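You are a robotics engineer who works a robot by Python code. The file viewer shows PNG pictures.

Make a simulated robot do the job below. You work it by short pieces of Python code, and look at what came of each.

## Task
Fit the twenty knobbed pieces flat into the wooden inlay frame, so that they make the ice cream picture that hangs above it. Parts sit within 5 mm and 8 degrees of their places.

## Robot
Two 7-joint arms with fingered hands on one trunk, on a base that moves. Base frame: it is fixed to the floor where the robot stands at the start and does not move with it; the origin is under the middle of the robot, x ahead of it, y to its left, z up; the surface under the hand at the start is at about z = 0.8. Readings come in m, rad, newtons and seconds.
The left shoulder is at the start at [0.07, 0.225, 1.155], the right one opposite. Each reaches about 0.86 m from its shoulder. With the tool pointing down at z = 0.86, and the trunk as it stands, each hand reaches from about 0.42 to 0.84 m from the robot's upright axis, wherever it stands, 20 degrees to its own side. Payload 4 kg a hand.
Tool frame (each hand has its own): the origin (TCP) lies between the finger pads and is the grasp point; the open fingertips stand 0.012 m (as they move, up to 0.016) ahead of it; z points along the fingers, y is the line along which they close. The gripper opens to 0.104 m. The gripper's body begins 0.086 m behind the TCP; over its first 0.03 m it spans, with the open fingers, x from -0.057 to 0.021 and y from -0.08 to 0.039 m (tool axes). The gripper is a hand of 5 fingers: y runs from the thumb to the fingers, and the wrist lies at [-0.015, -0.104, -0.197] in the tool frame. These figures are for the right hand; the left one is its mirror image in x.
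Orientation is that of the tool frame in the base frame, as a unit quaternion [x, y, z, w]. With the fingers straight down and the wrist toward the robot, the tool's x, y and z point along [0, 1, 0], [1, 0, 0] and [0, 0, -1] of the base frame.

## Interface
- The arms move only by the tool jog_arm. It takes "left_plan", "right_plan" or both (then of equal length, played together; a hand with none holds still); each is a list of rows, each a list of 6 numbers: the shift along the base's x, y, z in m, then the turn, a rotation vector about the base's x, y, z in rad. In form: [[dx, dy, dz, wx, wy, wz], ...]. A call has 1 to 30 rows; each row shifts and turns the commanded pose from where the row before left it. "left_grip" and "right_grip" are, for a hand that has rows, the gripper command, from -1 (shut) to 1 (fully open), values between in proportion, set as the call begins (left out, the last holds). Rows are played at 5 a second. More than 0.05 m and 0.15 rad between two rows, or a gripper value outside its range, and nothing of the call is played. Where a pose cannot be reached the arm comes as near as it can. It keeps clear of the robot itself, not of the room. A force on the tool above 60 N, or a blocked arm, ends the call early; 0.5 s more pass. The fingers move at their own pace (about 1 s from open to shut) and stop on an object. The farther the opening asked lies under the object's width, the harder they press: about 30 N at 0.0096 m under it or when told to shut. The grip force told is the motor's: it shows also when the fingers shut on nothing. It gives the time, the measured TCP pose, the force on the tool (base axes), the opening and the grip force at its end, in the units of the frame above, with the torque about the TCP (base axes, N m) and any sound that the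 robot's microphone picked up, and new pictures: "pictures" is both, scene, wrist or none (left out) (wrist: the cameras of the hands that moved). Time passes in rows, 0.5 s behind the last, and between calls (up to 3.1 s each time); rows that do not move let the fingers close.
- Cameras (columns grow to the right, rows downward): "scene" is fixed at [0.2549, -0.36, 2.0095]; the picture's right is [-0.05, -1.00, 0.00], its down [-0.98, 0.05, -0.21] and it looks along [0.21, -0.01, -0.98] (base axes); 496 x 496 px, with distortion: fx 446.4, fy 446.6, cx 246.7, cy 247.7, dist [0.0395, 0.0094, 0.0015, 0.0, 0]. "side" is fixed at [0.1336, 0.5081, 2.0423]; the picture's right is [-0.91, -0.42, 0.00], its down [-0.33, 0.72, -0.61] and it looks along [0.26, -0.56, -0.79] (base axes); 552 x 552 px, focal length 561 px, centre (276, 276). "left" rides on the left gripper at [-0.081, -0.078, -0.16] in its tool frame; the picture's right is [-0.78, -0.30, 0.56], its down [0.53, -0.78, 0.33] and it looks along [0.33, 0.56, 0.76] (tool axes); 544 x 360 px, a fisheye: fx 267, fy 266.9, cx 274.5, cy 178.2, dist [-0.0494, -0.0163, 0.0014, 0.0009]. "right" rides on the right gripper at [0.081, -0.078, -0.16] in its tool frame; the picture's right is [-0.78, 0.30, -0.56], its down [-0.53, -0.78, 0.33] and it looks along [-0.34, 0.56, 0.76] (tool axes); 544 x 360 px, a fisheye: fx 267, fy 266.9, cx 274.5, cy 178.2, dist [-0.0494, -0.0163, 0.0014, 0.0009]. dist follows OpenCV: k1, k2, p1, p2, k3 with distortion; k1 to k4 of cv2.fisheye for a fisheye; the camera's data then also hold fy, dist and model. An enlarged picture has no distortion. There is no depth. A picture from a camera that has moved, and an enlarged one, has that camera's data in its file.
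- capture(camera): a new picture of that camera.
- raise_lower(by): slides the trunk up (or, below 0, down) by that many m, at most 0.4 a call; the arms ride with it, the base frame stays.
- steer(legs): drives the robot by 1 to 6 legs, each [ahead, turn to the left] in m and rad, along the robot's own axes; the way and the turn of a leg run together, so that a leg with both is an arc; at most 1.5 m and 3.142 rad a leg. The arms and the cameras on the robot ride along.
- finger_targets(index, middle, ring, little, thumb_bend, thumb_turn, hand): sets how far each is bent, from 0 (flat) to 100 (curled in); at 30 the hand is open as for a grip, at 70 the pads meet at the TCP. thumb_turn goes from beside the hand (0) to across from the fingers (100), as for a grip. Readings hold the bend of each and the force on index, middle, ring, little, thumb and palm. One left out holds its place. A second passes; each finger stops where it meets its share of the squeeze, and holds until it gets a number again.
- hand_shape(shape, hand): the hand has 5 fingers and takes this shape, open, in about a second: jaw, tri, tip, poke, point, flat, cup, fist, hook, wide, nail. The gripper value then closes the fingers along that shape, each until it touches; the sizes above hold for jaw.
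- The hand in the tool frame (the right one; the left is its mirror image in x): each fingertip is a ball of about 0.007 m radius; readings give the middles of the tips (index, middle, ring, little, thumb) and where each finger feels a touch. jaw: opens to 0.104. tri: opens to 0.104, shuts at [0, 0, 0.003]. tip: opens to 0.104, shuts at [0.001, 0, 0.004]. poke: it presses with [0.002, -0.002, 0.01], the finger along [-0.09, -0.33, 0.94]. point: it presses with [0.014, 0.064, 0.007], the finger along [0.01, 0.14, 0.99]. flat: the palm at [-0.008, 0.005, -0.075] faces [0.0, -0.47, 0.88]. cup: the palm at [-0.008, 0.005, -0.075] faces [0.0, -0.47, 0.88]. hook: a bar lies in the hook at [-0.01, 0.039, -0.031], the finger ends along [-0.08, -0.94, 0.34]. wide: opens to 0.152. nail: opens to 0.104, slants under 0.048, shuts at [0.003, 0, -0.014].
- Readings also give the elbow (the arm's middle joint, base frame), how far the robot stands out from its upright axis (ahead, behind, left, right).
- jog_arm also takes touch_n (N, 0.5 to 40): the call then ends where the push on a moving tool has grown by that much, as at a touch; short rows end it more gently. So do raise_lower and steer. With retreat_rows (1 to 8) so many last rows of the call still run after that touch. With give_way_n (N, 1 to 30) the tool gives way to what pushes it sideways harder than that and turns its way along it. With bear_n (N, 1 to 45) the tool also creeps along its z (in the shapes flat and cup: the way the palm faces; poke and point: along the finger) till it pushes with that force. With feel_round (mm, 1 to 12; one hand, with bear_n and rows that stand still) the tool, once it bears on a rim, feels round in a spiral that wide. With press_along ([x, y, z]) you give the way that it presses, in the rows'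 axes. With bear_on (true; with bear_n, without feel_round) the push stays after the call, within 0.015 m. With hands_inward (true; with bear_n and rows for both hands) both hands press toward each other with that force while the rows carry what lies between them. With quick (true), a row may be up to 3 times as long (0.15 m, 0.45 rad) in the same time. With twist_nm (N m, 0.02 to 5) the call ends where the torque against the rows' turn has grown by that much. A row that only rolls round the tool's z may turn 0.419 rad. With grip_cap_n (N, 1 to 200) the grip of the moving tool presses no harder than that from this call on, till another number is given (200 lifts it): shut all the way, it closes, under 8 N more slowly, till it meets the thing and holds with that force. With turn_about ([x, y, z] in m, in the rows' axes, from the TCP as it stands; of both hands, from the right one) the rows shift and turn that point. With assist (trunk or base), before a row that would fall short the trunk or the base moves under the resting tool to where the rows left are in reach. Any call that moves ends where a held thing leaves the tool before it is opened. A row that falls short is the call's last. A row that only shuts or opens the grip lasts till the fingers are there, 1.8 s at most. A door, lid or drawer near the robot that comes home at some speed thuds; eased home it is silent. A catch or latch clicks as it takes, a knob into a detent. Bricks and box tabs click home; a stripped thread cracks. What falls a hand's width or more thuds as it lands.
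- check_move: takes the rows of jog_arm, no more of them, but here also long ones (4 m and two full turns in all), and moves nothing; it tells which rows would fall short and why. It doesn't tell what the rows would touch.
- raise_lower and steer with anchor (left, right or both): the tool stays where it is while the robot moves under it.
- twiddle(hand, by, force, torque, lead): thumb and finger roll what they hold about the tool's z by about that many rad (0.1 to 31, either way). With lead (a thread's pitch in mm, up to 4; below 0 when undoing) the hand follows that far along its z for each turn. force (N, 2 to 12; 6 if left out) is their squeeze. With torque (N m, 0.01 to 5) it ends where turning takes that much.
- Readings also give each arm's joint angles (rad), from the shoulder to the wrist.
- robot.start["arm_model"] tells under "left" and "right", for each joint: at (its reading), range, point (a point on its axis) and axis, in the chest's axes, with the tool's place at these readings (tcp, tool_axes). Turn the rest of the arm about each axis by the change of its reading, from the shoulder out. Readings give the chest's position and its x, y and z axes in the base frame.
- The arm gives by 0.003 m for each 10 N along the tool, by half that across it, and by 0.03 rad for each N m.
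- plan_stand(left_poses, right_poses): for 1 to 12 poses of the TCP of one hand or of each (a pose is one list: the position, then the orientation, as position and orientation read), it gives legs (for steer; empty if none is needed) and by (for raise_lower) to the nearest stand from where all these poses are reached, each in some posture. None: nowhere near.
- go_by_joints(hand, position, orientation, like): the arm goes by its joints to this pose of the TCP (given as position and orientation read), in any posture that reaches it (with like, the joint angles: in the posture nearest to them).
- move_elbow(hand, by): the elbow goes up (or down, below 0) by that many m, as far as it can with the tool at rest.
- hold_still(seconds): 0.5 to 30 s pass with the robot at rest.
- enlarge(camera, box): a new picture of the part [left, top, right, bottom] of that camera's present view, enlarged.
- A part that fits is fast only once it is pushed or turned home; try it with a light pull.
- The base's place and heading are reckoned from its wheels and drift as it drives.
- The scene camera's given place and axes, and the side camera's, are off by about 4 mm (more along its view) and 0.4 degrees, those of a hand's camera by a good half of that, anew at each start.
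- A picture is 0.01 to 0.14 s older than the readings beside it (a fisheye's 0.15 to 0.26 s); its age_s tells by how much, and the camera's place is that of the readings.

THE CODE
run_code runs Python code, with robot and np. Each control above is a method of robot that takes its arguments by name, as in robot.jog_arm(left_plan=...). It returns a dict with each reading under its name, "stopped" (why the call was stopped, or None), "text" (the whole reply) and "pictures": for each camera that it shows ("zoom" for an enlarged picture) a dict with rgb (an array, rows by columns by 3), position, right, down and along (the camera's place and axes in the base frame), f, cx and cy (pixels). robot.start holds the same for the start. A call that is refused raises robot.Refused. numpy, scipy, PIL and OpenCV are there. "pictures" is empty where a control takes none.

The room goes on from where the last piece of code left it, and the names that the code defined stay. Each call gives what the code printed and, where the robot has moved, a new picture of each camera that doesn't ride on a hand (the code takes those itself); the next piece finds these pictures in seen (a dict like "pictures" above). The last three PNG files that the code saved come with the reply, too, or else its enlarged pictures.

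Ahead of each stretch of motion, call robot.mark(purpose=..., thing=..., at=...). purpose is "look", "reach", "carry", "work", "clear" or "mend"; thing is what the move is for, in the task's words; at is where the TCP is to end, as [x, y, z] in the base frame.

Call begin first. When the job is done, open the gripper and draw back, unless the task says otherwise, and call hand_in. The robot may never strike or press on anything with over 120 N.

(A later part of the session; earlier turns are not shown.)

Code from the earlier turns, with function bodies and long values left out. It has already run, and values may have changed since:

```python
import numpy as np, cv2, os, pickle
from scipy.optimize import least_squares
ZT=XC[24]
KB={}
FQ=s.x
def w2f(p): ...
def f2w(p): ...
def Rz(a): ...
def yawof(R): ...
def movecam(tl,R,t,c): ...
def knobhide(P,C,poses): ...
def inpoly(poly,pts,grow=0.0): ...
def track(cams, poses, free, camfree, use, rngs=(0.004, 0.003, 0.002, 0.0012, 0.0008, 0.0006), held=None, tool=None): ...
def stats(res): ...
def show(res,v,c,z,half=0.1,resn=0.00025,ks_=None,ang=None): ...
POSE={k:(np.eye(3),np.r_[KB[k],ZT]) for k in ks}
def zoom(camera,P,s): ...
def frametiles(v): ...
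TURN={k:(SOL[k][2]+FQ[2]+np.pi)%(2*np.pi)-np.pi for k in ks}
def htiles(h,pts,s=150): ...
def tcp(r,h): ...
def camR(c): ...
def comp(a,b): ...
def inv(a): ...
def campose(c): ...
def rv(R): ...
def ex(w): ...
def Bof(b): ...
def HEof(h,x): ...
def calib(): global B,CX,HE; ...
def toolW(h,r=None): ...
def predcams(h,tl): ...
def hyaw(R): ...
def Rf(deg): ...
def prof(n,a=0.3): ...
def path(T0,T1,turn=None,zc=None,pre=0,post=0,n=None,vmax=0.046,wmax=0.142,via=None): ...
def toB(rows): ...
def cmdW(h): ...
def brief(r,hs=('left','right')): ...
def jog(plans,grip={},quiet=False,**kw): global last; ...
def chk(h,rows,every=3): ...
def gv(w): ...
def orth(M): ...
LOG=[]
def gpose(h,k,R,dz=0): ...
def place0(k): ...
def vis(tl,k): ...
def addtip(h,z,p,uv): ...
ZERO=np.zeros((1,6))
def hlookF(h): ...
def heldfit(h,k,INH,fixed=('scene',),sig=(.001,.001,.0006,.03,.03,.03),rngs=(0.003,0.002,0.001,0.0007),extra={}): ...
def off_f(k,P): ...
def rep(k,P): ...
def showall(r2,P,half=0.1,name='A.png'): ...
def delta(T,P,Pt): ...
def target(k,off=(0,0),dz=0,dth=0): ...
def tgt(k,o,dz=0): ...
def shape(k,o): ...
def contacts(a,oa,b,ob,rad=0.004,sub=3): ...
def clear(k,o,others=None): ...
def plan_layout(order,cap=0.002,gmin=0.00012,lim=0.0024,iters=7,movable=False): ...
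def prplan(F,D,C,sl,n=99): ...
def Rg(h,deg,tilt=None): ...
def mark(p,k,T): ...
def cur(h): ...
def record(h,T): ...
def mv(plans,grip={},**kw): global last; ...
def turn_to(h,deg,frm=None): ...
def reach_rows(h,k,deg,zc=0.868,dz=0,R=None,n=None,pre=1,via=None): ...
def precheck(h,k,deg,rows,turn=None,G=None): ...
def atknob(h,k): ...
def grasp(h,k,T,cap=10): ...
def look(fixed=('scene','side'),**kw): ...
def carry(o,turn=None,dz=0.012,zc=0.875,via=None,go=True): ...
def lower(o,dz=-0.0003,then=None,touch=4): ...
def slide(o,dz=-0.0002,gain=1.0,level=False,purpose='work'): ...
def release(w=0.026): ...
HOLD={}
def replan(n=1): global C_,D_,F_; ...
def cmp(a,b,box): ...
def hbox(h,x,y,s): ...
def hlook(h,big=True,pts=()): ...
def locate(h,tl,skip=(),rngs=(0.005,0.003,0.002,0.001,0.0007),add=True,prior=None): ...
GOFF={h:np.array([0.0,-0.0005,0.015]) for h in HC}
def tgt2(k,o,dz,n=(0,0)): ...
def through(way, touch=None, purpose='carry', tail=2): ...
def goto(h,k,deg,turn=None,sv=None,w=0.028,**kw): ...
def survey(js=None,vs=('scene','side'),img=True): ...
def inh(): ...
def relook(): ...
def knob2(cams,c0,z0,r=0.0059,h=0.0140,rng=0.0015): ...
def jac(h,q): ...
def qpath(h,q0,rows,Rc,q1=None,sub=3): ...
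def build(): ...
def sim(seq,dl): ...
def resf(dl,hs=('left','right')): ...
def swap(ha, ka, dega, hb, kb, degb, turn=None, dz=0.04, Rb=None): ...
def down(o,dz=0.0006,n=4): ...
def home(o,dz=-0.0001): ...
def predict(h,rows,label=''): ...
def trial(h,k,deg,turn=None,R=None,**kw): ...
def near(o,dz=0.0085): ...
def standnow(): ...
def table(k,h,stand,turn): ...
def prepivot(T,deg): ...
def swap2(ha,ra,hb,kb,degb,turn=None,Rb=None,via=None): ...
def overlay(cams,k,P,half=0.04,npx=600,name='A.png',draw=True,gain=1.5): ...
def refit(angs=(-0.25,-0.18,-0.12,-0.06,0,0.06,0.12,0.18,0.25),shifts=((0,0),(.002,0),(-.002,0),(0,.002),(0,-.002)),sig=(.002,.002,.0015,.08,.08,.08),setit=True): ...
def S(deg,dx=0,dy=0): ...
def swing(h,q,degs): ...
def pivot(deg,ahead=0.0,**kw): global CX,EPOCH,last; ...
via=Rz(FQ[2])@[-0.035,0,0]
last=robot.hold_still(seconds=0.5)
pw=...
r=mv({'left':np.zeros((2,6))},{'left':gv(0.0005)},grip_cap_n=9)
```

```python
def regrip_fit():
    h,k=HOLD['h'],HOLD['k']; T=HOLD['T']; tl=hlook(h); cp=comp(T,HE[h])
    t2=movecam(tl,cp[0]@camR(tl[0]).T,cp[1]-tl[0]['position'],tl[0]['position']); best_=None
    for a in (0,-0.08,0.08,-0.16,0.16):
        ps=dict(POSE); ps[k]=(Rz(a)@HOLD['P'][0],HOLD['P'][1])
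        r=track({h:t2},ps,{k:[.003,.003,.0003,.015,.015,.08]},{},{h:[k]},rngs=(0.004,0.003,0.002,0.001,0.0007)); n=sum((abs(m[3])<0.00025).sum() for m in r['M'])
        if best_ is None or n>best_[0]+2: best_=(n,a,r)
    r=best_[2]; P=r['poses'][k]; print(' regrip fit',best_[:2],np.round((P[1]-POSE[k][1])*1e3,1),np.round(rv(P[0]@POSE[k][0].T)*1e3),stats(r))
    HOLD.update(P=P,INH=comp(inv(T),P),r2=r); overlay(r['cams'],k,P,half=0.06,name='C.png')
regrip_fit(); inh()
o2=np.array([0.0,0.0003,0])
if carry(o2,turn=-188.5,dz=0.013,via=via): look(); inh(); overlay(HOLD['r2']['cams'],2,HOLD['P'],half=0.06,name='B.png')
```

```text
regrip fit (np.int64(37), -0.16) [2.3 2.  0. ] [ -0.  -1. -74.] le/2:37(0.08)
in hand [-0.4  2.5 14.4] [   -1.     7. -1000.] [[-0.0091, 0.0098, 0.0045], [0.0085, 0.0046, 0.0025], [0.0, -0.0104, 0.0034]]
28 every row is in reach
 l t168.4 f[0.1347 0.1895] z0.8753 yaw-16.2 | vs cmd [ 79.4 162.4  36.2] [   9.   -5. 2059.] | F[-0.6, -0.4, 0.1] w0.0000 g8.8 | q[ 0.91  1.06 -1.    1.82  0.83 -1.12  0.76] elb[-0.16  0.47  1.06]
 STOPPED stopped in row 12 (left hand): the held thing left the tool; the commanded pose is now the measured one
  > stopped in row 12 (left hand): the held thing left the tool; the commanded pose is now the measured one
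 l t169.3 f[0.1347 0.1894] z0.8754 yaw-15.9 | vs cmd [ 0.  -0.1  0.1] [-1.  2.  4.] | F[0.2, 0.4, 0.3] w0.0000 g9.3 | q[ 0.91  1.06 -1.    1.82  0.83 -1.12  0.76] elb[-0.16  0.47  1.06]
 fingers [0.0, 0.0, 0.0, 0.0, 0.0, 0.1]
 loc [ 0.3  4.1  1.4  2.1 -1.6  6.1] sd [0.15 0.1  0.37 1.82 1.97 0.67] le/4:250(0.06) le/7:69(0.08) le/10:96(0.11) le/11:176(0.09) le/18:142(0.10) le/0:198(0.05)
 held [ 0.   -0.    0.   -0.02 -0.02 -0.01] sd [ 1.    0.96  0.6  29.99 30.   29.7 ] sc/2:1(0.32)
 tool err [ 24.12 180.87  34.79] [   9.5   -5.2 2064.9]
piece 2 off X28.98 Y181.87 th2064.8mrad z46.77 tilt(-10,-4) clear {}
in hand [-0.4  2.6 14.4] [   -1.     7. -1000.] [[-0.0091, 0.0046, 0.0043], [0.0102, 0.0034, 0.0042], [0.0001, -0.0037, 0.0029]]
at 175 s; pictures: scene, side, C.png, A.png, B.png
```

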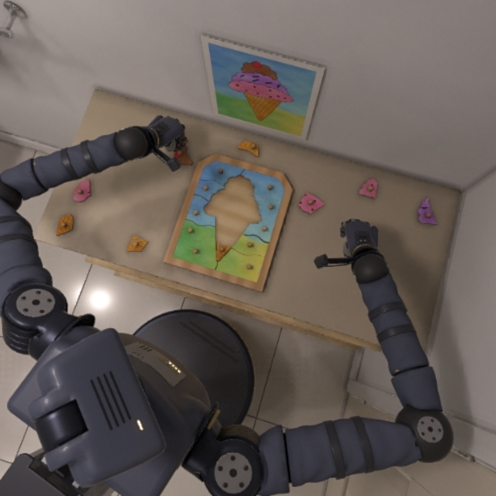

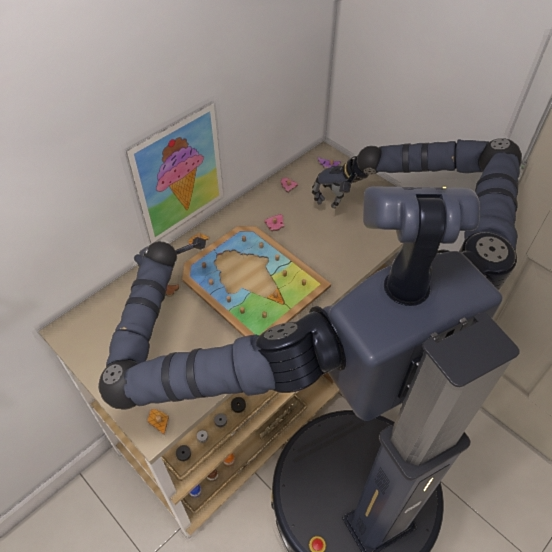

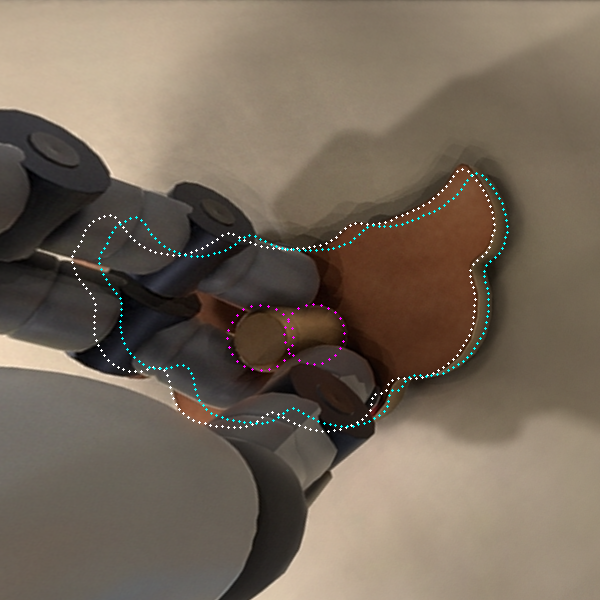

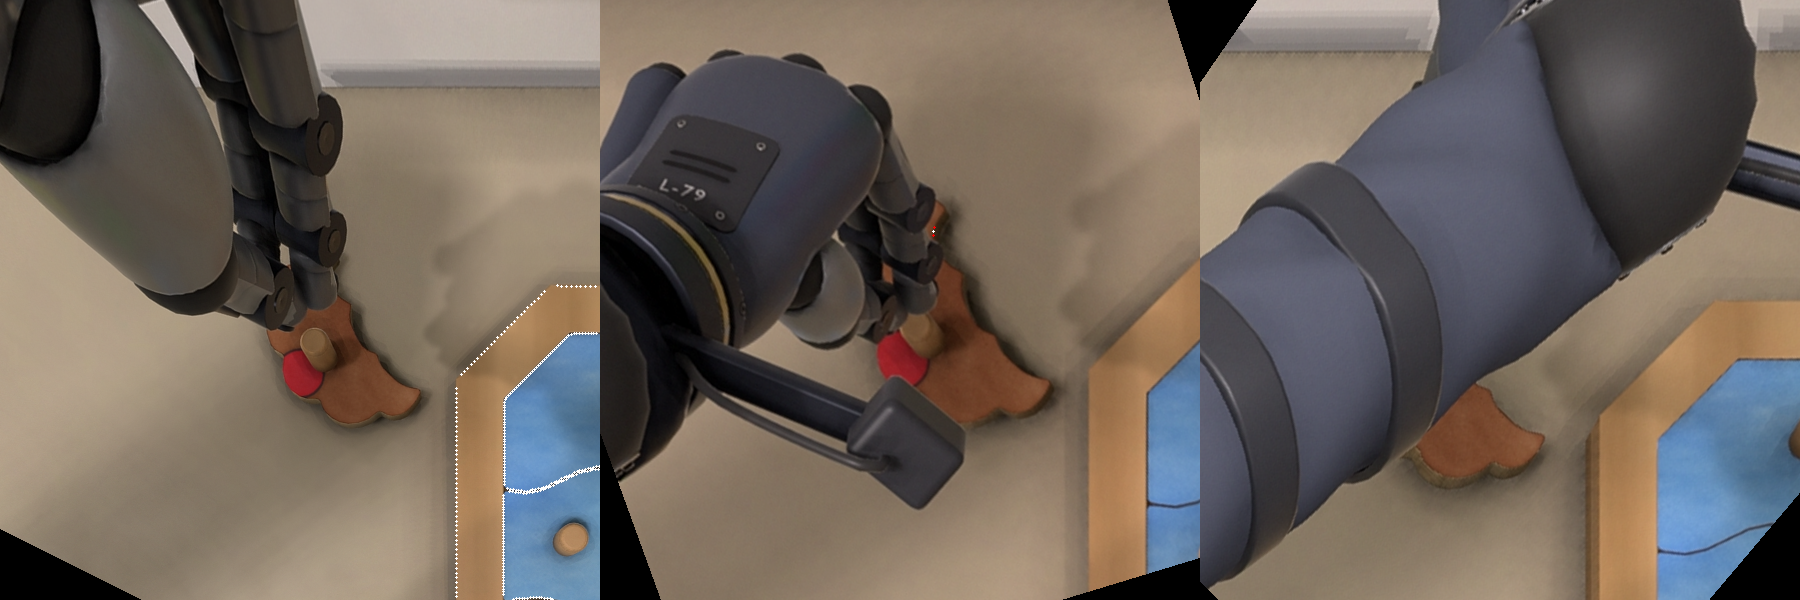

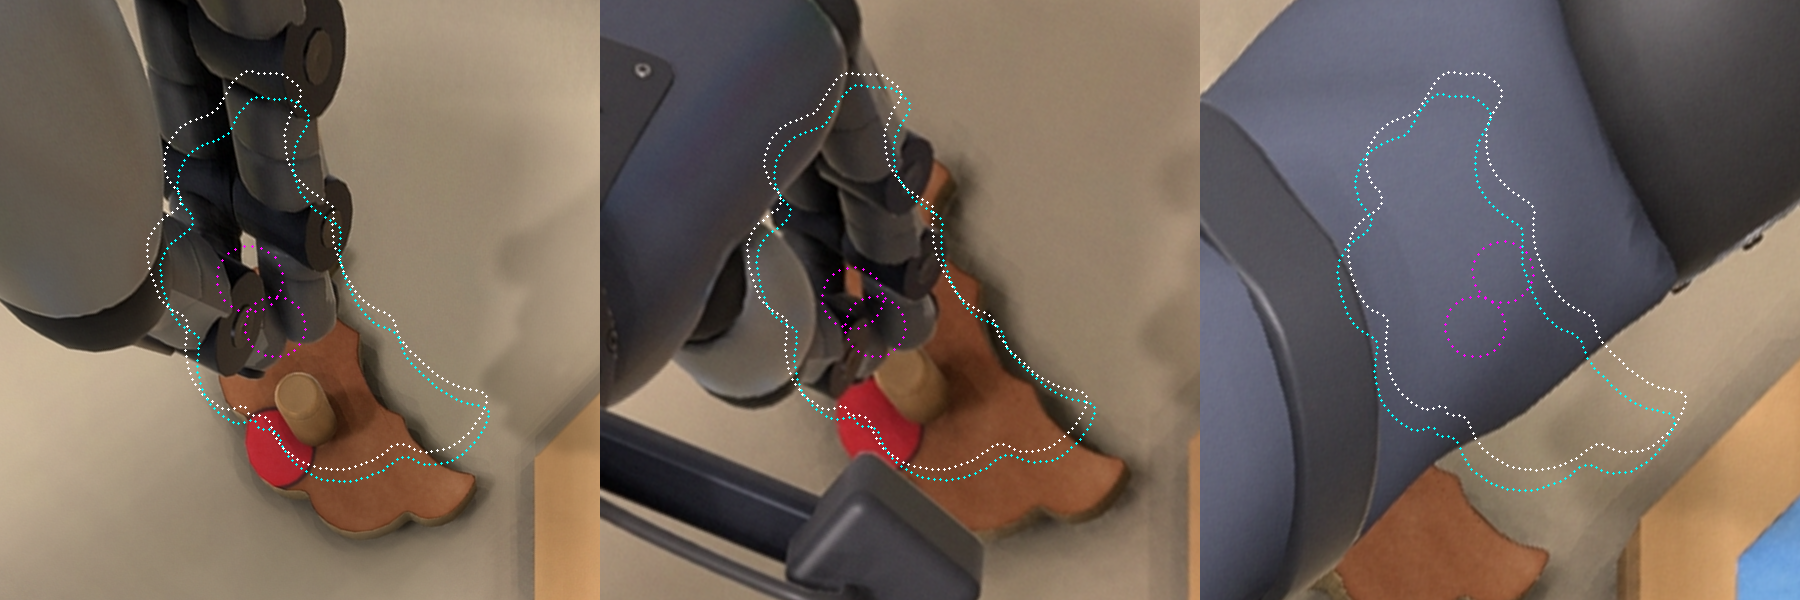

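```python
print(last['text'][:0]); r_=LOG[-1]; print([l for l in r_['text'].split('\n') if 'sound' in l or 'heard' in l])
h='left'; k=2; Tl=HOLD['T']; cams=dict(HOLD['r2']['cams']); P0=HOLD['P']
# knob foot guess from the scene view
cams['scene']=[zoom('scene',np.r_[P0[1][:2],ZT],82)]; cams['side']=[zoom('side',np.r_[P0[1][:2],ZT],92)]
out=[]
c0=np.r_[f2w(np.array([0.132,0.190])),ZT]
im=overlay(cams,2,(Rz(yawof(P0[0])),c0),half=0.06,name='A.png')
```

```text
[]
at 178 s; pictures: A.png
```

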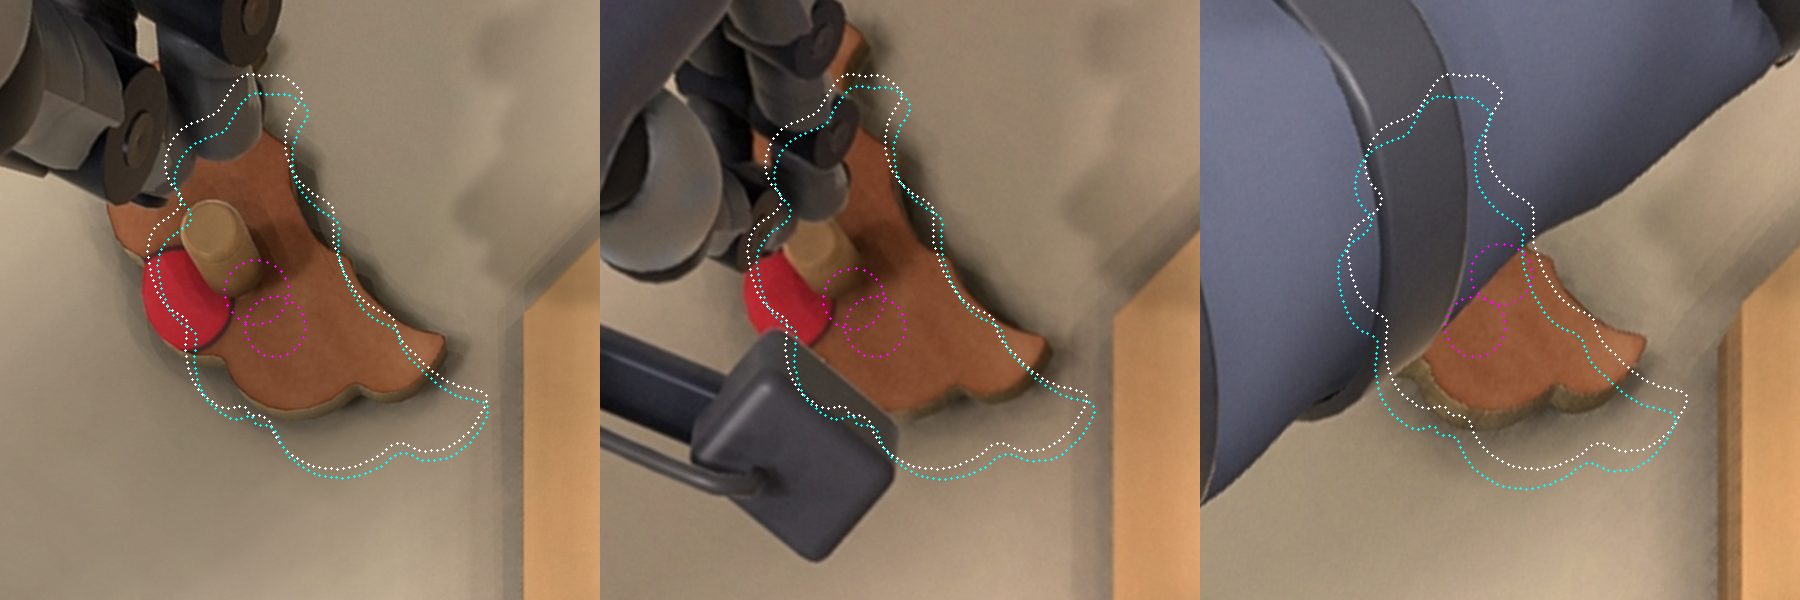

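```python
c0=np.r_[f2w(np.array([0.132+0.0128,0.190+0.0088])),ZT]; out=[]
for a in(-0.08,-0.04,0,0.04):
    ps=dict(POSE); ps[2]=(Rz(yawof(P0[0])+a),c0)
    r=track(cams,ps,{2:[.003,.003,.0005,.01,.01,.06]},{},{v:[2] for v in cams},rngs=(0.004,0.003,0.002,0.001,0.0007))
    out.append((sum((abs(m[3])<0.00025).sum() for m in r['M']),r)); print(out[-1][0],rep(2,r['poses'][2]),stats(r),np.round(r['sd'][2]*1e3,2))
r=max(out,key=lambda x:x[0])[1]; P=r['poses'][2]; POSE[2]=(Rz(yawof(P[0])),np.r_[P[1][:2],ZT]); overlay(cams,2,POSE[2],half=0.06)
TURN[2]=-off_f(2,POSE[2])[2]; print(np.degrees(TURN[2]),w2f(POSE[2][1])); KB[2]=POSE[2][1][:2] if len(KB[2])==2 else POSE[2][1]
calib(); table(2,'left',standnow(),np.degrees(TURN[2]))
for d in(-16,0,15,30): trial('left',2,d)
```

```text
183 piece 2 off X36.28 Y189.23 th2057.2mrad z-9.12 tilt(-1,-1) le/2:91(0.14) sc/2:68(0.18) si/2:40(0.24) [0.26 0.12 0.39 9.04 8.31 6.26]
187 piece 2 off X36.26 Y189.23 th2058.3mrad z-9.12 tilt(-1,-1) le/2:92(0.15) sc/2:68(0.17) si/2:41(0.24) [0.26 0.12 0.39 9.02 8.24 6.15]
183 piece 2 off X36.23 Y189.23 th2059.2mrad z-9.13 tilt(-1,-1) le/2:90(0.15) sc/2:69(0.16) si/2:41(0.26) [0.27 0.12 0.39 9.01 8.18 6.09]
185 piece 2 off X36.20 Y189.23 th2060.3mrad z-9.14 tilt(-0,-1) le/2:91(0.15) sc/2:70(0.16) si/2:41(0.25) [0.27 0.12 0.39 9.02 8.1  6.04]
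-117.92907920399955 [0.14368114 0.19870992]
  2 turn -118 -40:0.63/0.02 -30:0.65/0.13 -20:0.69/0.26 -10:0.75/0.39 0:0.77/0.53 10:0.77/0.68 20:0.73/0.85 30:0.67/0.99 40:0.57/0.97 50:0.54/0.96 60:0.46/0.95 70:0.43/0.90 80:0.23/0.86 90:0.06/0.83
2 -16 -134 every row is in reach
   joint margins [1.73 0.74 1.44 0.69 1.08 0.38 1.32] elbow zmin 1.04 Ymin 0.25 walls [0.031 0.539] q6 min 0.97
2 0 -118 every row is in reach
   joint margins [1.79 0.86 1.47 0.69 1.11 0.56 1.63] elbow zmin 1.03 Ymin 0.29 walls [0.052 0.543] q6 min 0.99
2 15 -103 every row is in reach
   joint margins [1.83 0.95 1.48 0.69 1.18 0.53 1.68] elbow zmin 1.02 Ymin 0.32 walls [0.077 0.55 ] q6 min 1.00
2 30 -88 every row is in reach
   joint margins [1.86 1.02 1.46 0.68 1.3  0.34 1.47] elbow zmin 1.01 Ymin 0.35 walls [0.081 0.559] q6 min 1.02
at 182 s; pictures: scene, side, A.png
```

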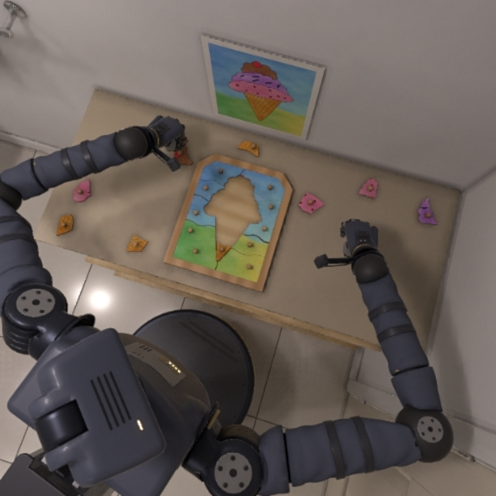

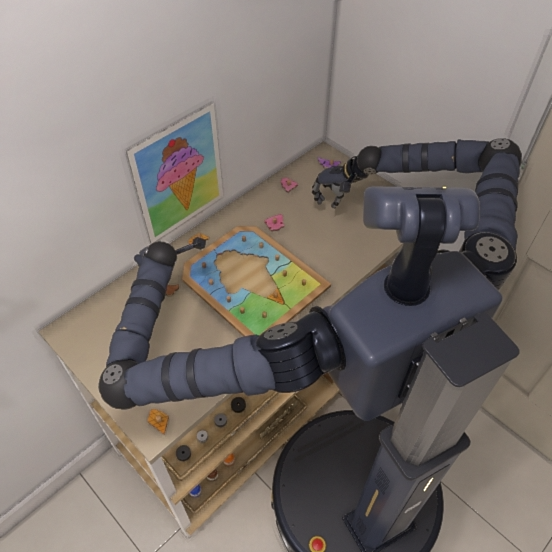

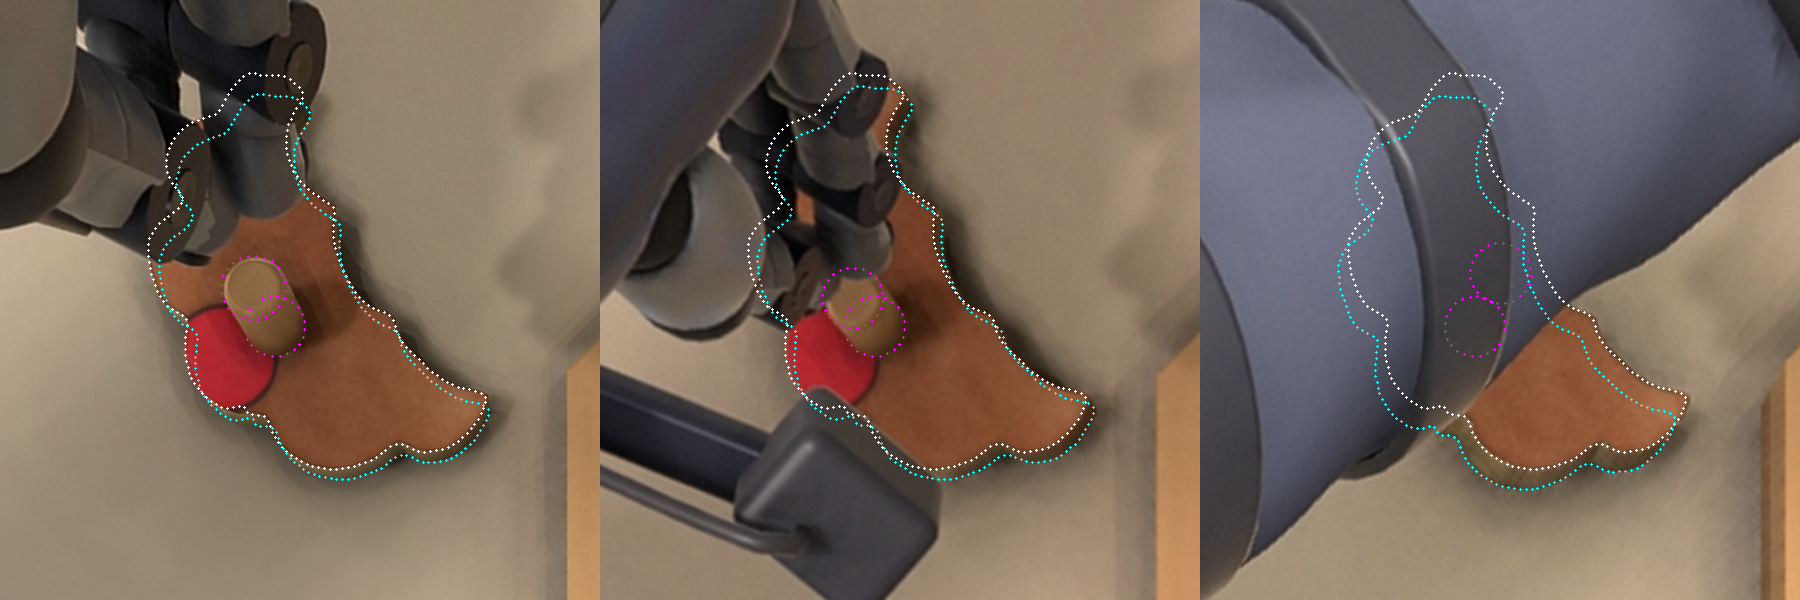

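```python
h='left'; k=2; GOFF['left']=np.array([0.0003,0.0,0.0142]); GOFF['right']=np.array([0.0,-0.0005,0.0142])
tl=hlook(h); res,cpw=locate(h,tl); T=comp(cpw,inv(HE[h])); G=gpose(h,k,Rg(h,3))
d=np.r_[G[1]-T[1],rv(G[0]@T[0].T)]; lat=d*[1,1,0,1,1,1]; dn=d*[0,0,1,0,0,0]
rows=np.array([lat*0.25+dn*0.05,lat*0.38+dn*0.15,lat*0.3+dn*0.27,lat*0.07+dn*0.28,dn*0.17,dn*0.08]); print(np.round(d*1e3,1))
mark('mend',k,G); mv({h:np.vstack([rows,ZERO,ZERO])},{h:gv(0.028)}); T=atknob(h,k); print(last['left_finger forces'],last['left_fingertips'])
cp=comp(T,HE[h]); tl=hlook(h); overlay({h:movecam(tl,cp[0]@camR(tl[0]).T,cp[1]-tl[0]['position'],tl[0]['position'])},k,POSE[k],half=0.06);
```

```text
loc [ 0.2  3.4  1.5  2.8 -1.8  4.9] sd [0.15 0.09 0.31 1.56 1.96 0.58] le/2:90(0.16) le/4:252(0.07) le/7:69(0.10) le/10:100(0.10) le/11:175(0.09) le/18:145(0.11) le/0:198(0.04)
[ 11.2   2.3 -56.1  -2.9   7.  327.7]
 l t189.0 f[0.1448 0.1964] z0.8186 yaw2.6 | vs cmd [ 0.6  0.  -0.6] [ 1. -2. -1.] | F[-0.5, 0.8, -0.3] w0.0288 g0.1 | q[ 0.83  0.95 -1.01  1.74  0.58 -1.23  1.12] elb[-0.15  0.45  1.03]
 loc [-1.4  1.6 -0.4  0.6 -1.4  3.6] sd [0.09 0.08 0.39 2.16 2.69 0.84] le/2:39(0.18) le/4:180(0.02) le/7:24(0.10) le/10:96(0.09) le/11:106(0.03) le/0:125(0.03)
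 knob in tool [ 0.3  0.3 13.2]
[0.0, 0.0, 0.0, 0.1, 0.2, 0.0] [[-0.0087, 0.021, 0.0041], [0.0093, 0.0218, 0.0034], [0.0253, -0.0069, -0.0549], [0.0361, -0.0087, -0.0619], [0.0001, -0.0218, 0.0028]]
at 189 s; pictures: scene, side, A.png
```

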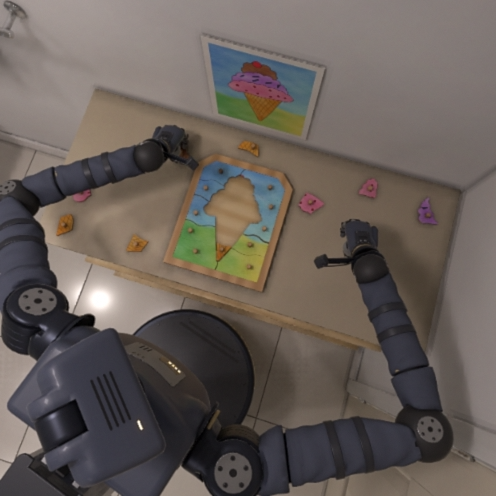

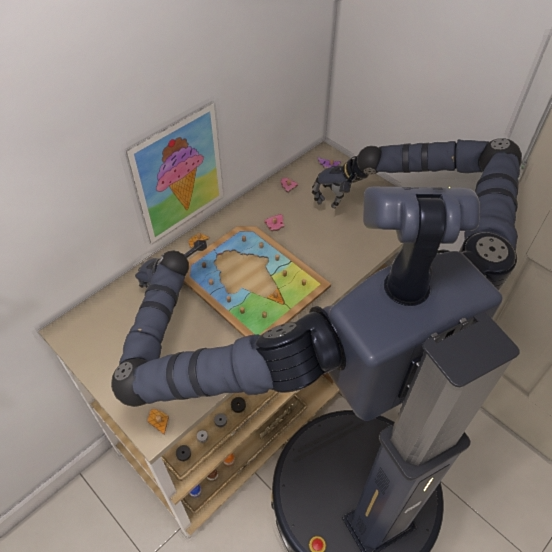

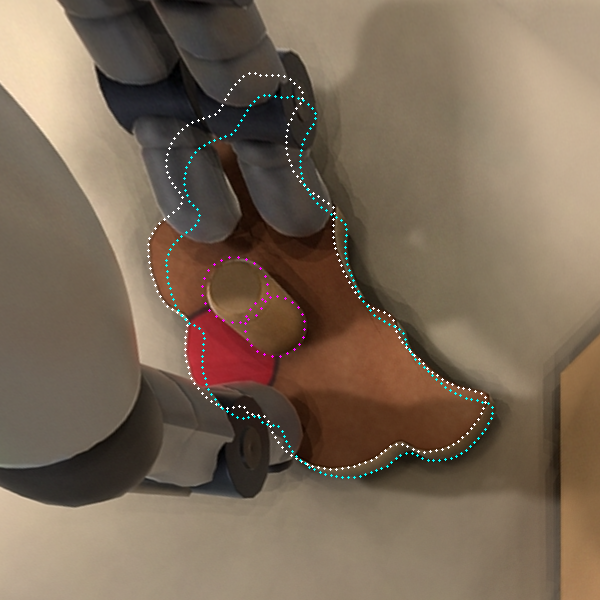

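```python
def fing(h):
    r=last; print('  bend',r[h+'_bend'],'F',r[h+'_finger forces'],'w',r[h+'_gripper_width'],'g',r[h+'_grasp_force'],'tips',np.round(np.array(r[h+'_fingertips'])[[0,1,4]]*1e3,1).tolist(),'touch',[None if r[h+'_touch'][i] is None else np.round(np.array(r[h+'_touch'][i])*1e3,1).tolist() for i in(0,1,4)])
last=robot.finger_targets(index=70,middle=70,thumb_bend=70,hand='left'); LOG.append(last); brief(last,['left']); fing('left')
HOLD.update(h='left',k=2,T=T,P=POSE[2]); regrip_fit(); inh()
```

```text
l t190.3 f[0.1448 0.1964] z0.8189 yaw2.6 | vs cmd [ 0.5  0.  -0.2] [-1.  0. -1.] | F[-0.1, -0.1, -0.2] w0.0081 g2.0 | q[ 0.83  0.96 -1.01  1.75  0.58 -1.23  1.12] elb[-0.15  0.45  1.03]
  bend [64.0, 66.0, 95.0, 96.0, 70.0, 100.0] F [1.8, 0.7, 0.1, 0.1, 1.7, 0.0] w 0.0081 g 2.0 tips [[-7.0, 13.6, 4.9], [10.6, 12.4, 4.3], [1.7, -6.7, 2.0]] touch [[-6.0, 12.2, 8.0], [5.8, 7.6, 4.2], [1.2, -0.7, 2.1]]
 regrip fit (np.int64(44), 0) [3.8 0.4 0. ] [-1. -2. -1.] le/2:47(0.12)
in hand [ 1.8  3.7 13.2] [   -0.    12. -1000.] [[-0.007, 0.0136, 0.0049], [0.0106, 0.0124, 0.0043], [0.0017, -0.0067, 0.002]]
at 190 s; pictures: scene, side, C.png
```

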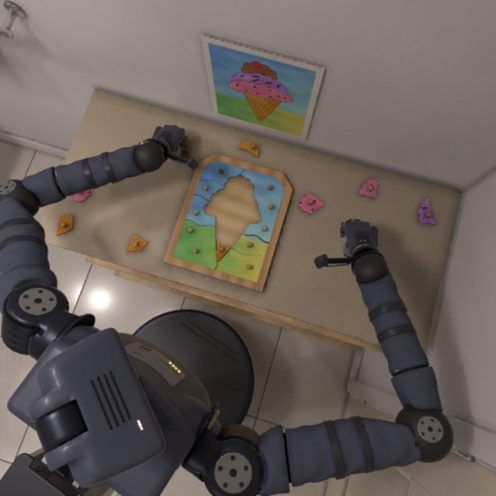

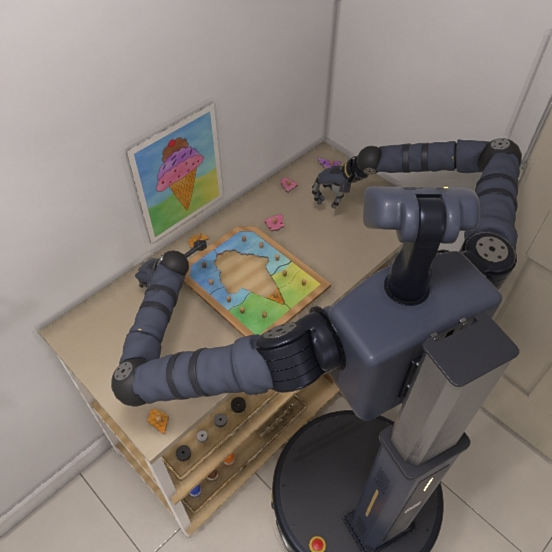

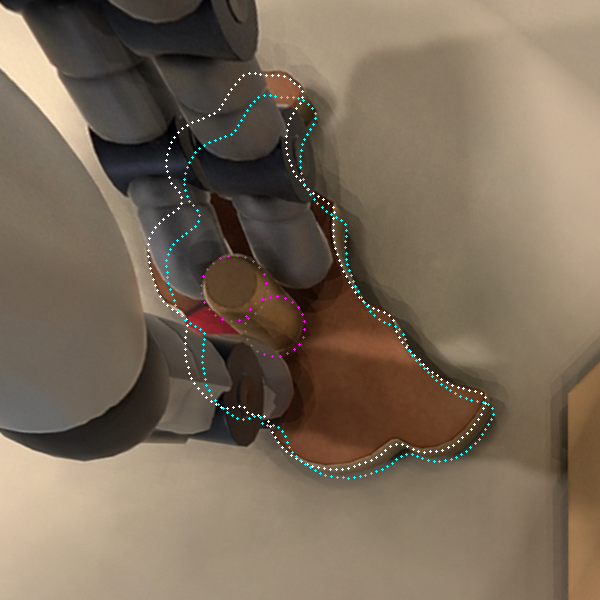

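```python
r=mv({'left':np.array([[0,0,0.001,0,0,0],ZERO[0],ZERO[0]])},grip_cap_n=9); fing('left')
```

```text
l t191.4 f[0.145 0.197] z0.8192 yaw2.6 | vs cmd [ 0.9  0.5 -0.9] [-1. -2. -1.] | F[0.6, -0.7, 1.1] w0.0084 g3.0 | q[ 0.83  0.96 -1.01  1.75  0.58 -1.23  1.12] elb[-0.15  0.45  1.03]
  bend [63.0, 69.0, 95.0, 96.0, 70.0, 100.0] F [1.8, 1.4, 0.0, 0.0, 1.6, 0.1] w 0.0084 g 3.0 tips [[-5.4, 13.3, 5.8], [10.7, 7.8, 4.9], [0.2, -9.0, 3.4]] touch [[-4.4, 8.7, 7.6], [6.0, 4.7, 4.3], [-0.3, -2.7, 3.8]]
at 191 s; pictures: scene, side
```

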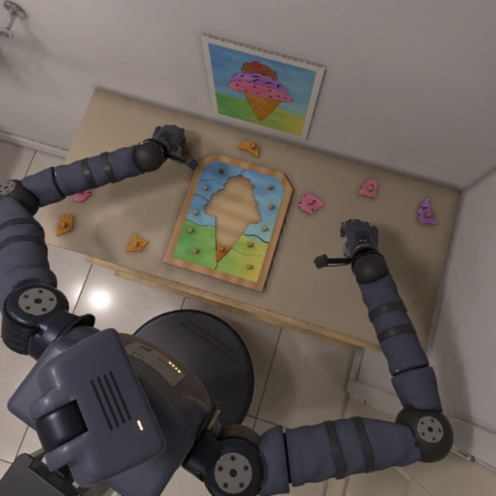

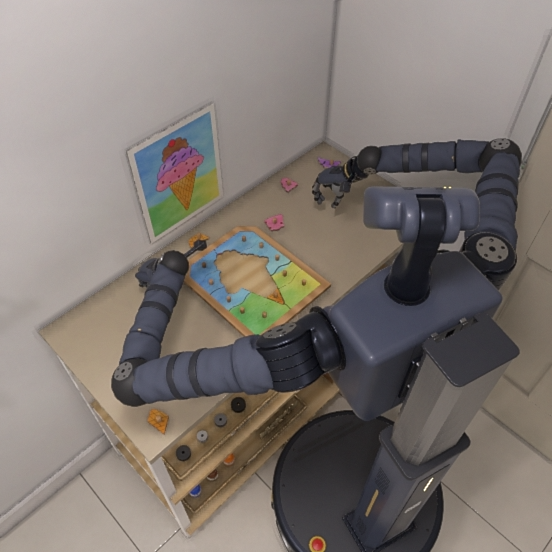

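```python
h='left'; k=2; GOFF['left']=np.array([0.0008,0.0,0.0145]); GOFF['right']=np.array([0.0,-0.0005,0.0145])
tl=hlook(h); res,cpw=locate(h,tl,skip=[k]); T=comp(cpw,inv(HE[h])); HOLD['T']=T; regrip_fit(); inh()
P=HOLD['P']; POSE[2]=(Rz(yawof(P[0])),np.r_[P[1][:2],ZT])
G=gpose(h,k,T[0]); d=np.r_[G[1]-T[1],0,0,0]; print(np.round(d*1e3,1)); d[:2]*=0.8
mark('mend',k,G); mv({h:np.array([d*0,d*0.5,d*0.5,d*0,d*0])},{h:gv(0.02)}); fing(h)
def refind(h,k,T=None):
    tl=hlook(h); res,cpw=locate(h,tl,skip=[k]); T=comp(cpw,inv(HE[h])); record(h,T)
    r=track(res['cams'],POSE,{k:[.003,.003,.0001,.002,.002,.06]},{},{h:[k]},rngs=(0.004,0.003,0.002,0.001,0.0007)); P=r['poses'][k]
    POSE[k]=(Rz(yawof(P[0])),np.r_[P[1][:2],POSE[k][1][2]]); print(' moved',np.round(r['d'][k]*1e3,1),stats(r),'knob in tool',np.round(T[0].T@(POSE[k][1]-T[1])*1e3,1))
    overlay(r['cams'],k,POSE[k],half=0.06,name='C.png'); return T
T=refind(h,k)
```

```text
loc [ 0.3  2.3  0.3 -0.8 -0.8  3.3] sd [0.1  0.11 0.49 2.7  3.01 1.05] le/4:180(0.03) le/7:21(0.11) le/10:117(0.12) le/11:107(0.04) le/0:123(0.03)
 regrip fit (np.int64(30), 0) [4.5 0.1 0. ] [ -2.  -4. 132.] le/2:31(0.12)
in hand [ 1.7  4.3 14.4] [   -2.    10. -1000.] [[-0.0054, 0.0133, 0.0058], [0.0107, 0.0078, 0.0049], [0.0002, -0.009, 0.0034]]
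[ 4.4 -0.4  0.1  0.   0.   0. ]
 l t193.3 f[0.1487 0.1972] z0.8206 yaw2.6 | vs cmd [ 0.6 -0.4  0.6] [-0.  1. -1.] | F[0.5, 0.4, 0.5] w0.0186 g0.0 | q[ 0.83  0.95 -1.01  1.74  0.58 -1.23  1.11] elb[-0.15  0.45  1.03]
Traceback (most recent call last):
  File "code113", line 5, in <module>
    mark('mend',k,G); mv({h:np.array([d*0,d*0.5,d*0.5,d*0,d*0])},{h:gv(0.02)}); fing(h)
                                                                                ~~~~^^^
  File "code111", line 2, in fing
    r=last; print('  bend',r[h+'_bend'],'F',r[h+'_finger forces'],'w',r[h+'_gripper_width'],'g',r[h+'_grasp_force'],'tips',np.round(np.array(r[h+'_fingertips'])[[0,1,4]]*1e3,1).tolist(),'touch',[None if r[h+'_touch'][i] is None else np.round(np.array(r[h+'_touch'][i])*1e3,1).tolist() for i in(0,1,4)])
                                                                                                                                                                                                           ~^^^^^^^^^^^^
KeyError: 'left_touch'
at 193 s; pictures: scene, side, C.png
```

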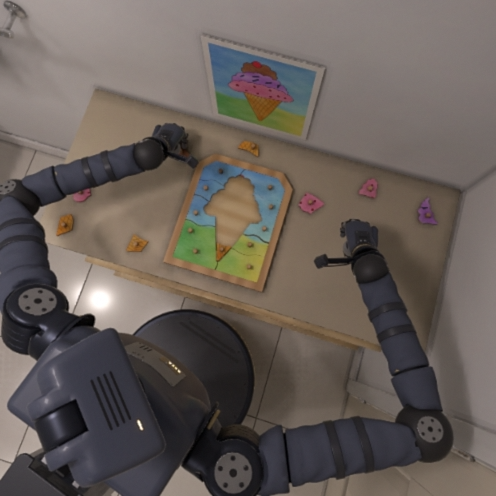

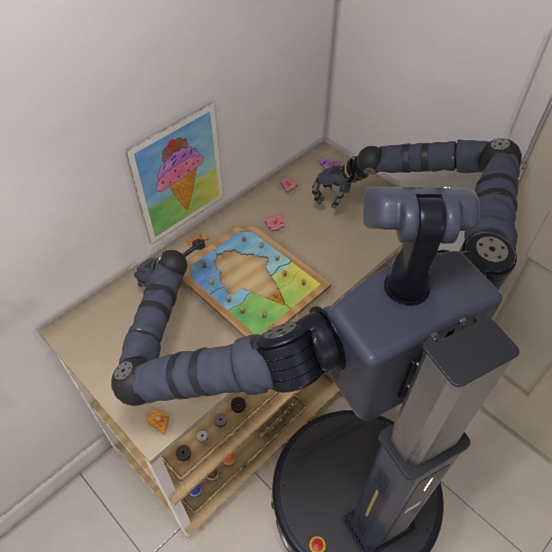

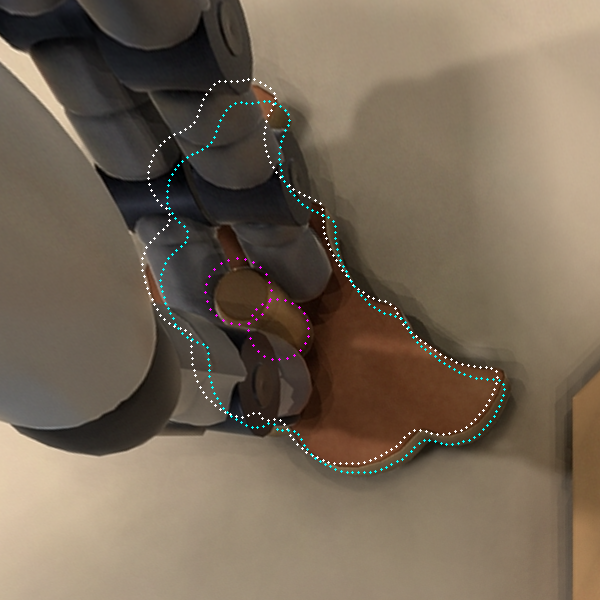

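```python
def fing(h):
    r=last; t=r.get(h+'_touch') or [None]*5
    print('  F',r[h+'_finger forces'],'w',r[h+'_gripper_width'],'g',r[h+'_grasp_force'],'tips',np.round(np.array(r[h+'_fingertips'])[[0,1,4]]*1e3,1).tolist(),'touch',[None if t[i] is None else np.round(np.array(t[i])*1e3,1).tolist() for i in(0,1,4)])
def refind(h,k,skip=True,img=True):
    tl=hlook(h); res,cpw=locate(h,tl,skip=[k] if skip else []); T=comp(cpw,inv(HE[h])); record(h,T); z=POSE[k][1][2]
    c,n=knob2(res['cams'],POSE[k][1],z,rng=0.003); ps=dict(POSE); sg=0.003
    if n: ps[k]=(POSE[k][0],np.r_[c,z]); sg=0.0002; print(' knob chg',np.round((c-POSE[k][1][:2])*1e3,1))
    best_=None
    for a in(0,-0.07,0.07):
        p2=dict(ps); p2[k]=(Rz(a)@ps[k][0],ps[k][1])
        r=track(res['cams'],p2,{k:[sg,sg,.0001,.002,.002,.08]},{},{h:[k]},rngs=(0.003,0.002,0.001,0.0007)); m=sum((abs(m[3])<0.00025).sum() for m in r['M'])
        if best_ is None or m>best_[0]+2: best_=(m,r)
    r=best_[1]; P=r['poses'][k]; print(' moved',np.round((P[1]-POSE[k][1])*1e3,1),np.round(rv(P[0]@POSE[k][0].T)*1e3),stats(r))
    POSE[k]=(Rz(yawof(P[0])),np.r_[P[1][:2],z]); print(' knob in tool',np.round(T[0].T@(POSE[k][1]-T[1])*1e3,1))
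    if img: overlay(r['cams'],k,POSE[k],half=0.06,name='C.png')
    return T
fing('left'); T=refind('left',2)
```

```text
F [0.0, 0.0, 0.0, 0.0, 0.0, 0.0] w 0.0186 g 0.0 tips [[-8.8, 16.9, 3.8], [8.5, 16.7, 3.7], [0.0, -17.7, 4.0]] touch [None, None, None]
 loc [-0.9  3.3 -0.3 -0.4 -0.   4.1] sd [0.1  0.12 0.52 2.75 3.2  1.05] le/4:165(0.04) le/7:16(0.05) le/10:116(0.11) le/11:101(0.03) le/0:121(0.03)
 knob chg [-0.  -0.8]
 moved [-0.  -0.8  0. ] [ 0. -0. 19.] le/2:36(0.08)
 knob in tool [-0.3  0.6 14.5]
at 193 s; pictures: C.png
```

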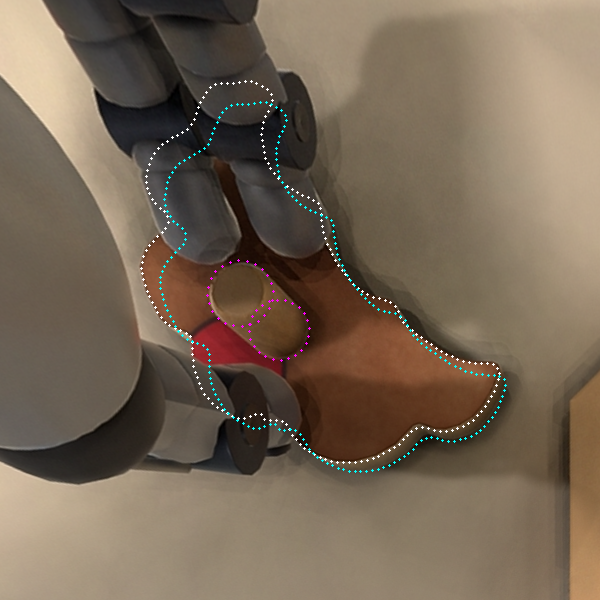

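```python
def gripcheck(h):
    r=last; t=r.get(h+'_touch') or [None]*5; tips=np.array(r[h+'_fingertips'])[[0,1,4]]; F=np.array(r[h+'_finger forces'])[[0,1,4]]; fing(h)
    s=least_squares(lambda c:np.linalg.norm(tips[:,:2]-c,axis=1)-[0.0110,0.0110,0.0118],np.zeros(2),x_scale=1e-3); c=s.x
    print('  knob by tips',np.round(c*1e3,1),'res',np.round(s.fun*1e3,1),'angles',np.round(np.degrees(np.arctan2(*(tips[:,:2]-c).T[::-1]))))
    return F.min()>1.2 and (tips[:2,1]-c[1]).min()>0.0035 and F[2]>3
def close(h,k,T,cap=9,g=gv(0.002)):
    mark('reach',k,T); r=mv({h:np.zeros((1,6))},{h:g},grip_cap_n=cap); ok=gripcheck(h)
    HOLD.update(h=h,k=k,T=T,P=POSE[k],INH=comp(inv(T),POSE[k])); return ok
ok=close('left',2,T); print(ok)
```

```text
l t194.4 f[0.1486 0.1971] z0.8206 yaw2.6 | vs cmd [ 0.4 -0.4  0.5] [-0.  1. -0.] | F[-0.7, 0.4, -0.4] w0.0067 g9.4 | q[ 0.83  0.95 -1.01  1.74  0.58 -1.23  1.11] elb[-0.15  0.45  1.03]
  F [3.1, 2.5, 0.0, 0.0, 4.5, 0.1] w 0.0067 g 9.4 tips [[-8.5, 9.8, 4.1], [9.0, 9.5, 3.4], [-0.4, -10.5, 1.6]] touch [[-5.5, 5.8, 4.4], [3.9, 5.9, 2.5], [-1.5, -3.7, 2.3]]
  knob by tips [0.1 2.1] res [0.6 0.6 0.8] angles [138.  40. -92.]
True
at 194 s; pictures: scene, side
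```

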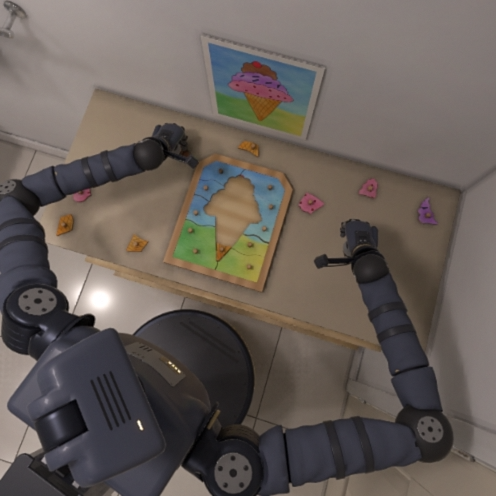

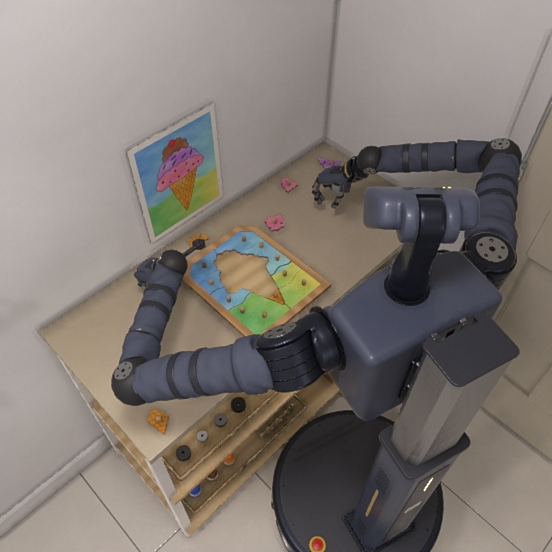

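```python
def inhand():
    h,k=HOLD['h'],HOLD['k']; T=HOLD['T']; tl=hlook(h); cp=comp(T,HE[h]); t2=movecam(tl,cp[0]@camR(tl[0]).T,cp[1]-tl[0]['position'],tl[0]['position']); z=POSE[k][1][2]
    c,n=knob2({h:t2},POSE[k][1],z,rng=0.003); ps=dict(POSE); sg=0.003
    if n: ps[k]=(POSE[k][0],np.r_[c,z]); sg=0.0008; print(' knob chg',np.round((c-POSE[k][1][:2])*1e3,1))
    best_=None
    for a in(0,-0.07,0.07,-0.14,0.14):
        p2=dict(ps); p2[k]=(Rz(a)@ps[k][0],ps[k][1])
        r=track({h:t2},p2,{k:[sg,sg,.0002,.01,.01,.08]},{},{h:[k]},rngs=(0.003,0.002,0.001,0.0007)); m=sum((abs(m[3])<0.00025).sum() for m in r['M'])
        if best_ is None or m>best_[0]+2: best_=(m,r)
    r=best_[1]; P=r['poses'][k]; print(' moved',np.round((P[1]-POSE[k][1])*1e3,1),np.round(rv(P[0]@POSE[k][0].T)*1e3),stats(r))
    HOLD.update(P=P,INH=comp(inv(T),P),r2=r); overlay(r['cams'],k,P,half=0.06,name='C.png',npx=400); inh()
inhand(); calib()
TURN[2]=-off_f(2,POSE[2])[2]
def looko(half=0.06,**kw):
    look(**kw); inh(); overlay(HOLD['r2']['cams'],HOLD['k'],HOLD['P'],half=half,name='A.png')
if carry(o2,dz=0.013,zc=0.866,via=Rz(FQ[2])@[-0.015,0,0]) and not LOG[-1]['stopped']: fing('left'); looko()
```

```text
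knob chg [-0.2  0.2]
 moved [-0.1  0.1  0. ] [-0.  0. -9.] le/2:26(0.24)
in hand [-0.3  0.5 14.5] [   -3.    12. -1000.] [[-0.0085, 0.0098, 0.0041], [0.009, 0.0095, 0.0034], [-0.0004, -0.0105, 0.0016]]
21 every row is in reach
 l t199.2 f[0.11  0.011] z0.8415 yaw-123.2 | vs cmd [2.3 0.6 0.2] [ 2. -1.  2.] | F[1.1, -0.2, 0.0] w0.0053 g9.0 | q[ 1.17  0.4  -1.07  0.88  1.74 -1.52 -1.49] elb[-0.07  0.27  1.04]
 fingers [5.4, 3.1, 0.0, 0.0, 6.5, 0.1]
  F [5.4, 3.1, 0.0, 0.0, 6.5, 0.1] w 0.0053 g 9.0 tips [[-8.6, 10.7, 3.8], [10.5, 6.8, 2.9], [0.2, -9.3, 2.2]] touch [[-5.6, 6.0, 3.4], [5.2, 4.0, 3.0], [-0.8, -3.7, 3.2]]
 loc [ 0.2  0.4  0.7 -1.6  0.  -0.1] sd [0.04 0.05 0.07 0.6  0.4  0.32] le/1:187(0.15) le/3:264(0.11) le/4:223(0.09) le/6:162(0.08) le/7:227(0.08) le/10:95(0.08) le/11:181(0.09) le/15:192(0.06) le/16:58(0.18) le/17:92(0.11) le/18:32(0.03) le/19:70(0.16) le/0:163(0.10)
 held [-0.32 -1.1   0.11 10.01 -0.43 39.09] sd [ 0.23  0.25  0.47 16.06 21.87  8.5 ] le/2:47(0.18) sc/2:65(0.16) si/2:46(0.26)
 tool err [1.79 0.57 0.67] [1.8 0.4 1.3]
piece 2 off X1.86 Y-0.26 th40.3mrad z12.78 tilt(12,1) clear {18: -1.98, 16: 1.29, 4: -0.29, 11: 2.5}
in hand [ 0.4  1.4 14.4] [    5.    19. -1000.] [[-0.0086, 0.0107, 0.0038], [0.0105, 0.0068, 0.0029], [0.0002, -0.0093, 0.0022]]
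at 199 s; pictures: scene, side, C.png, A.png
```

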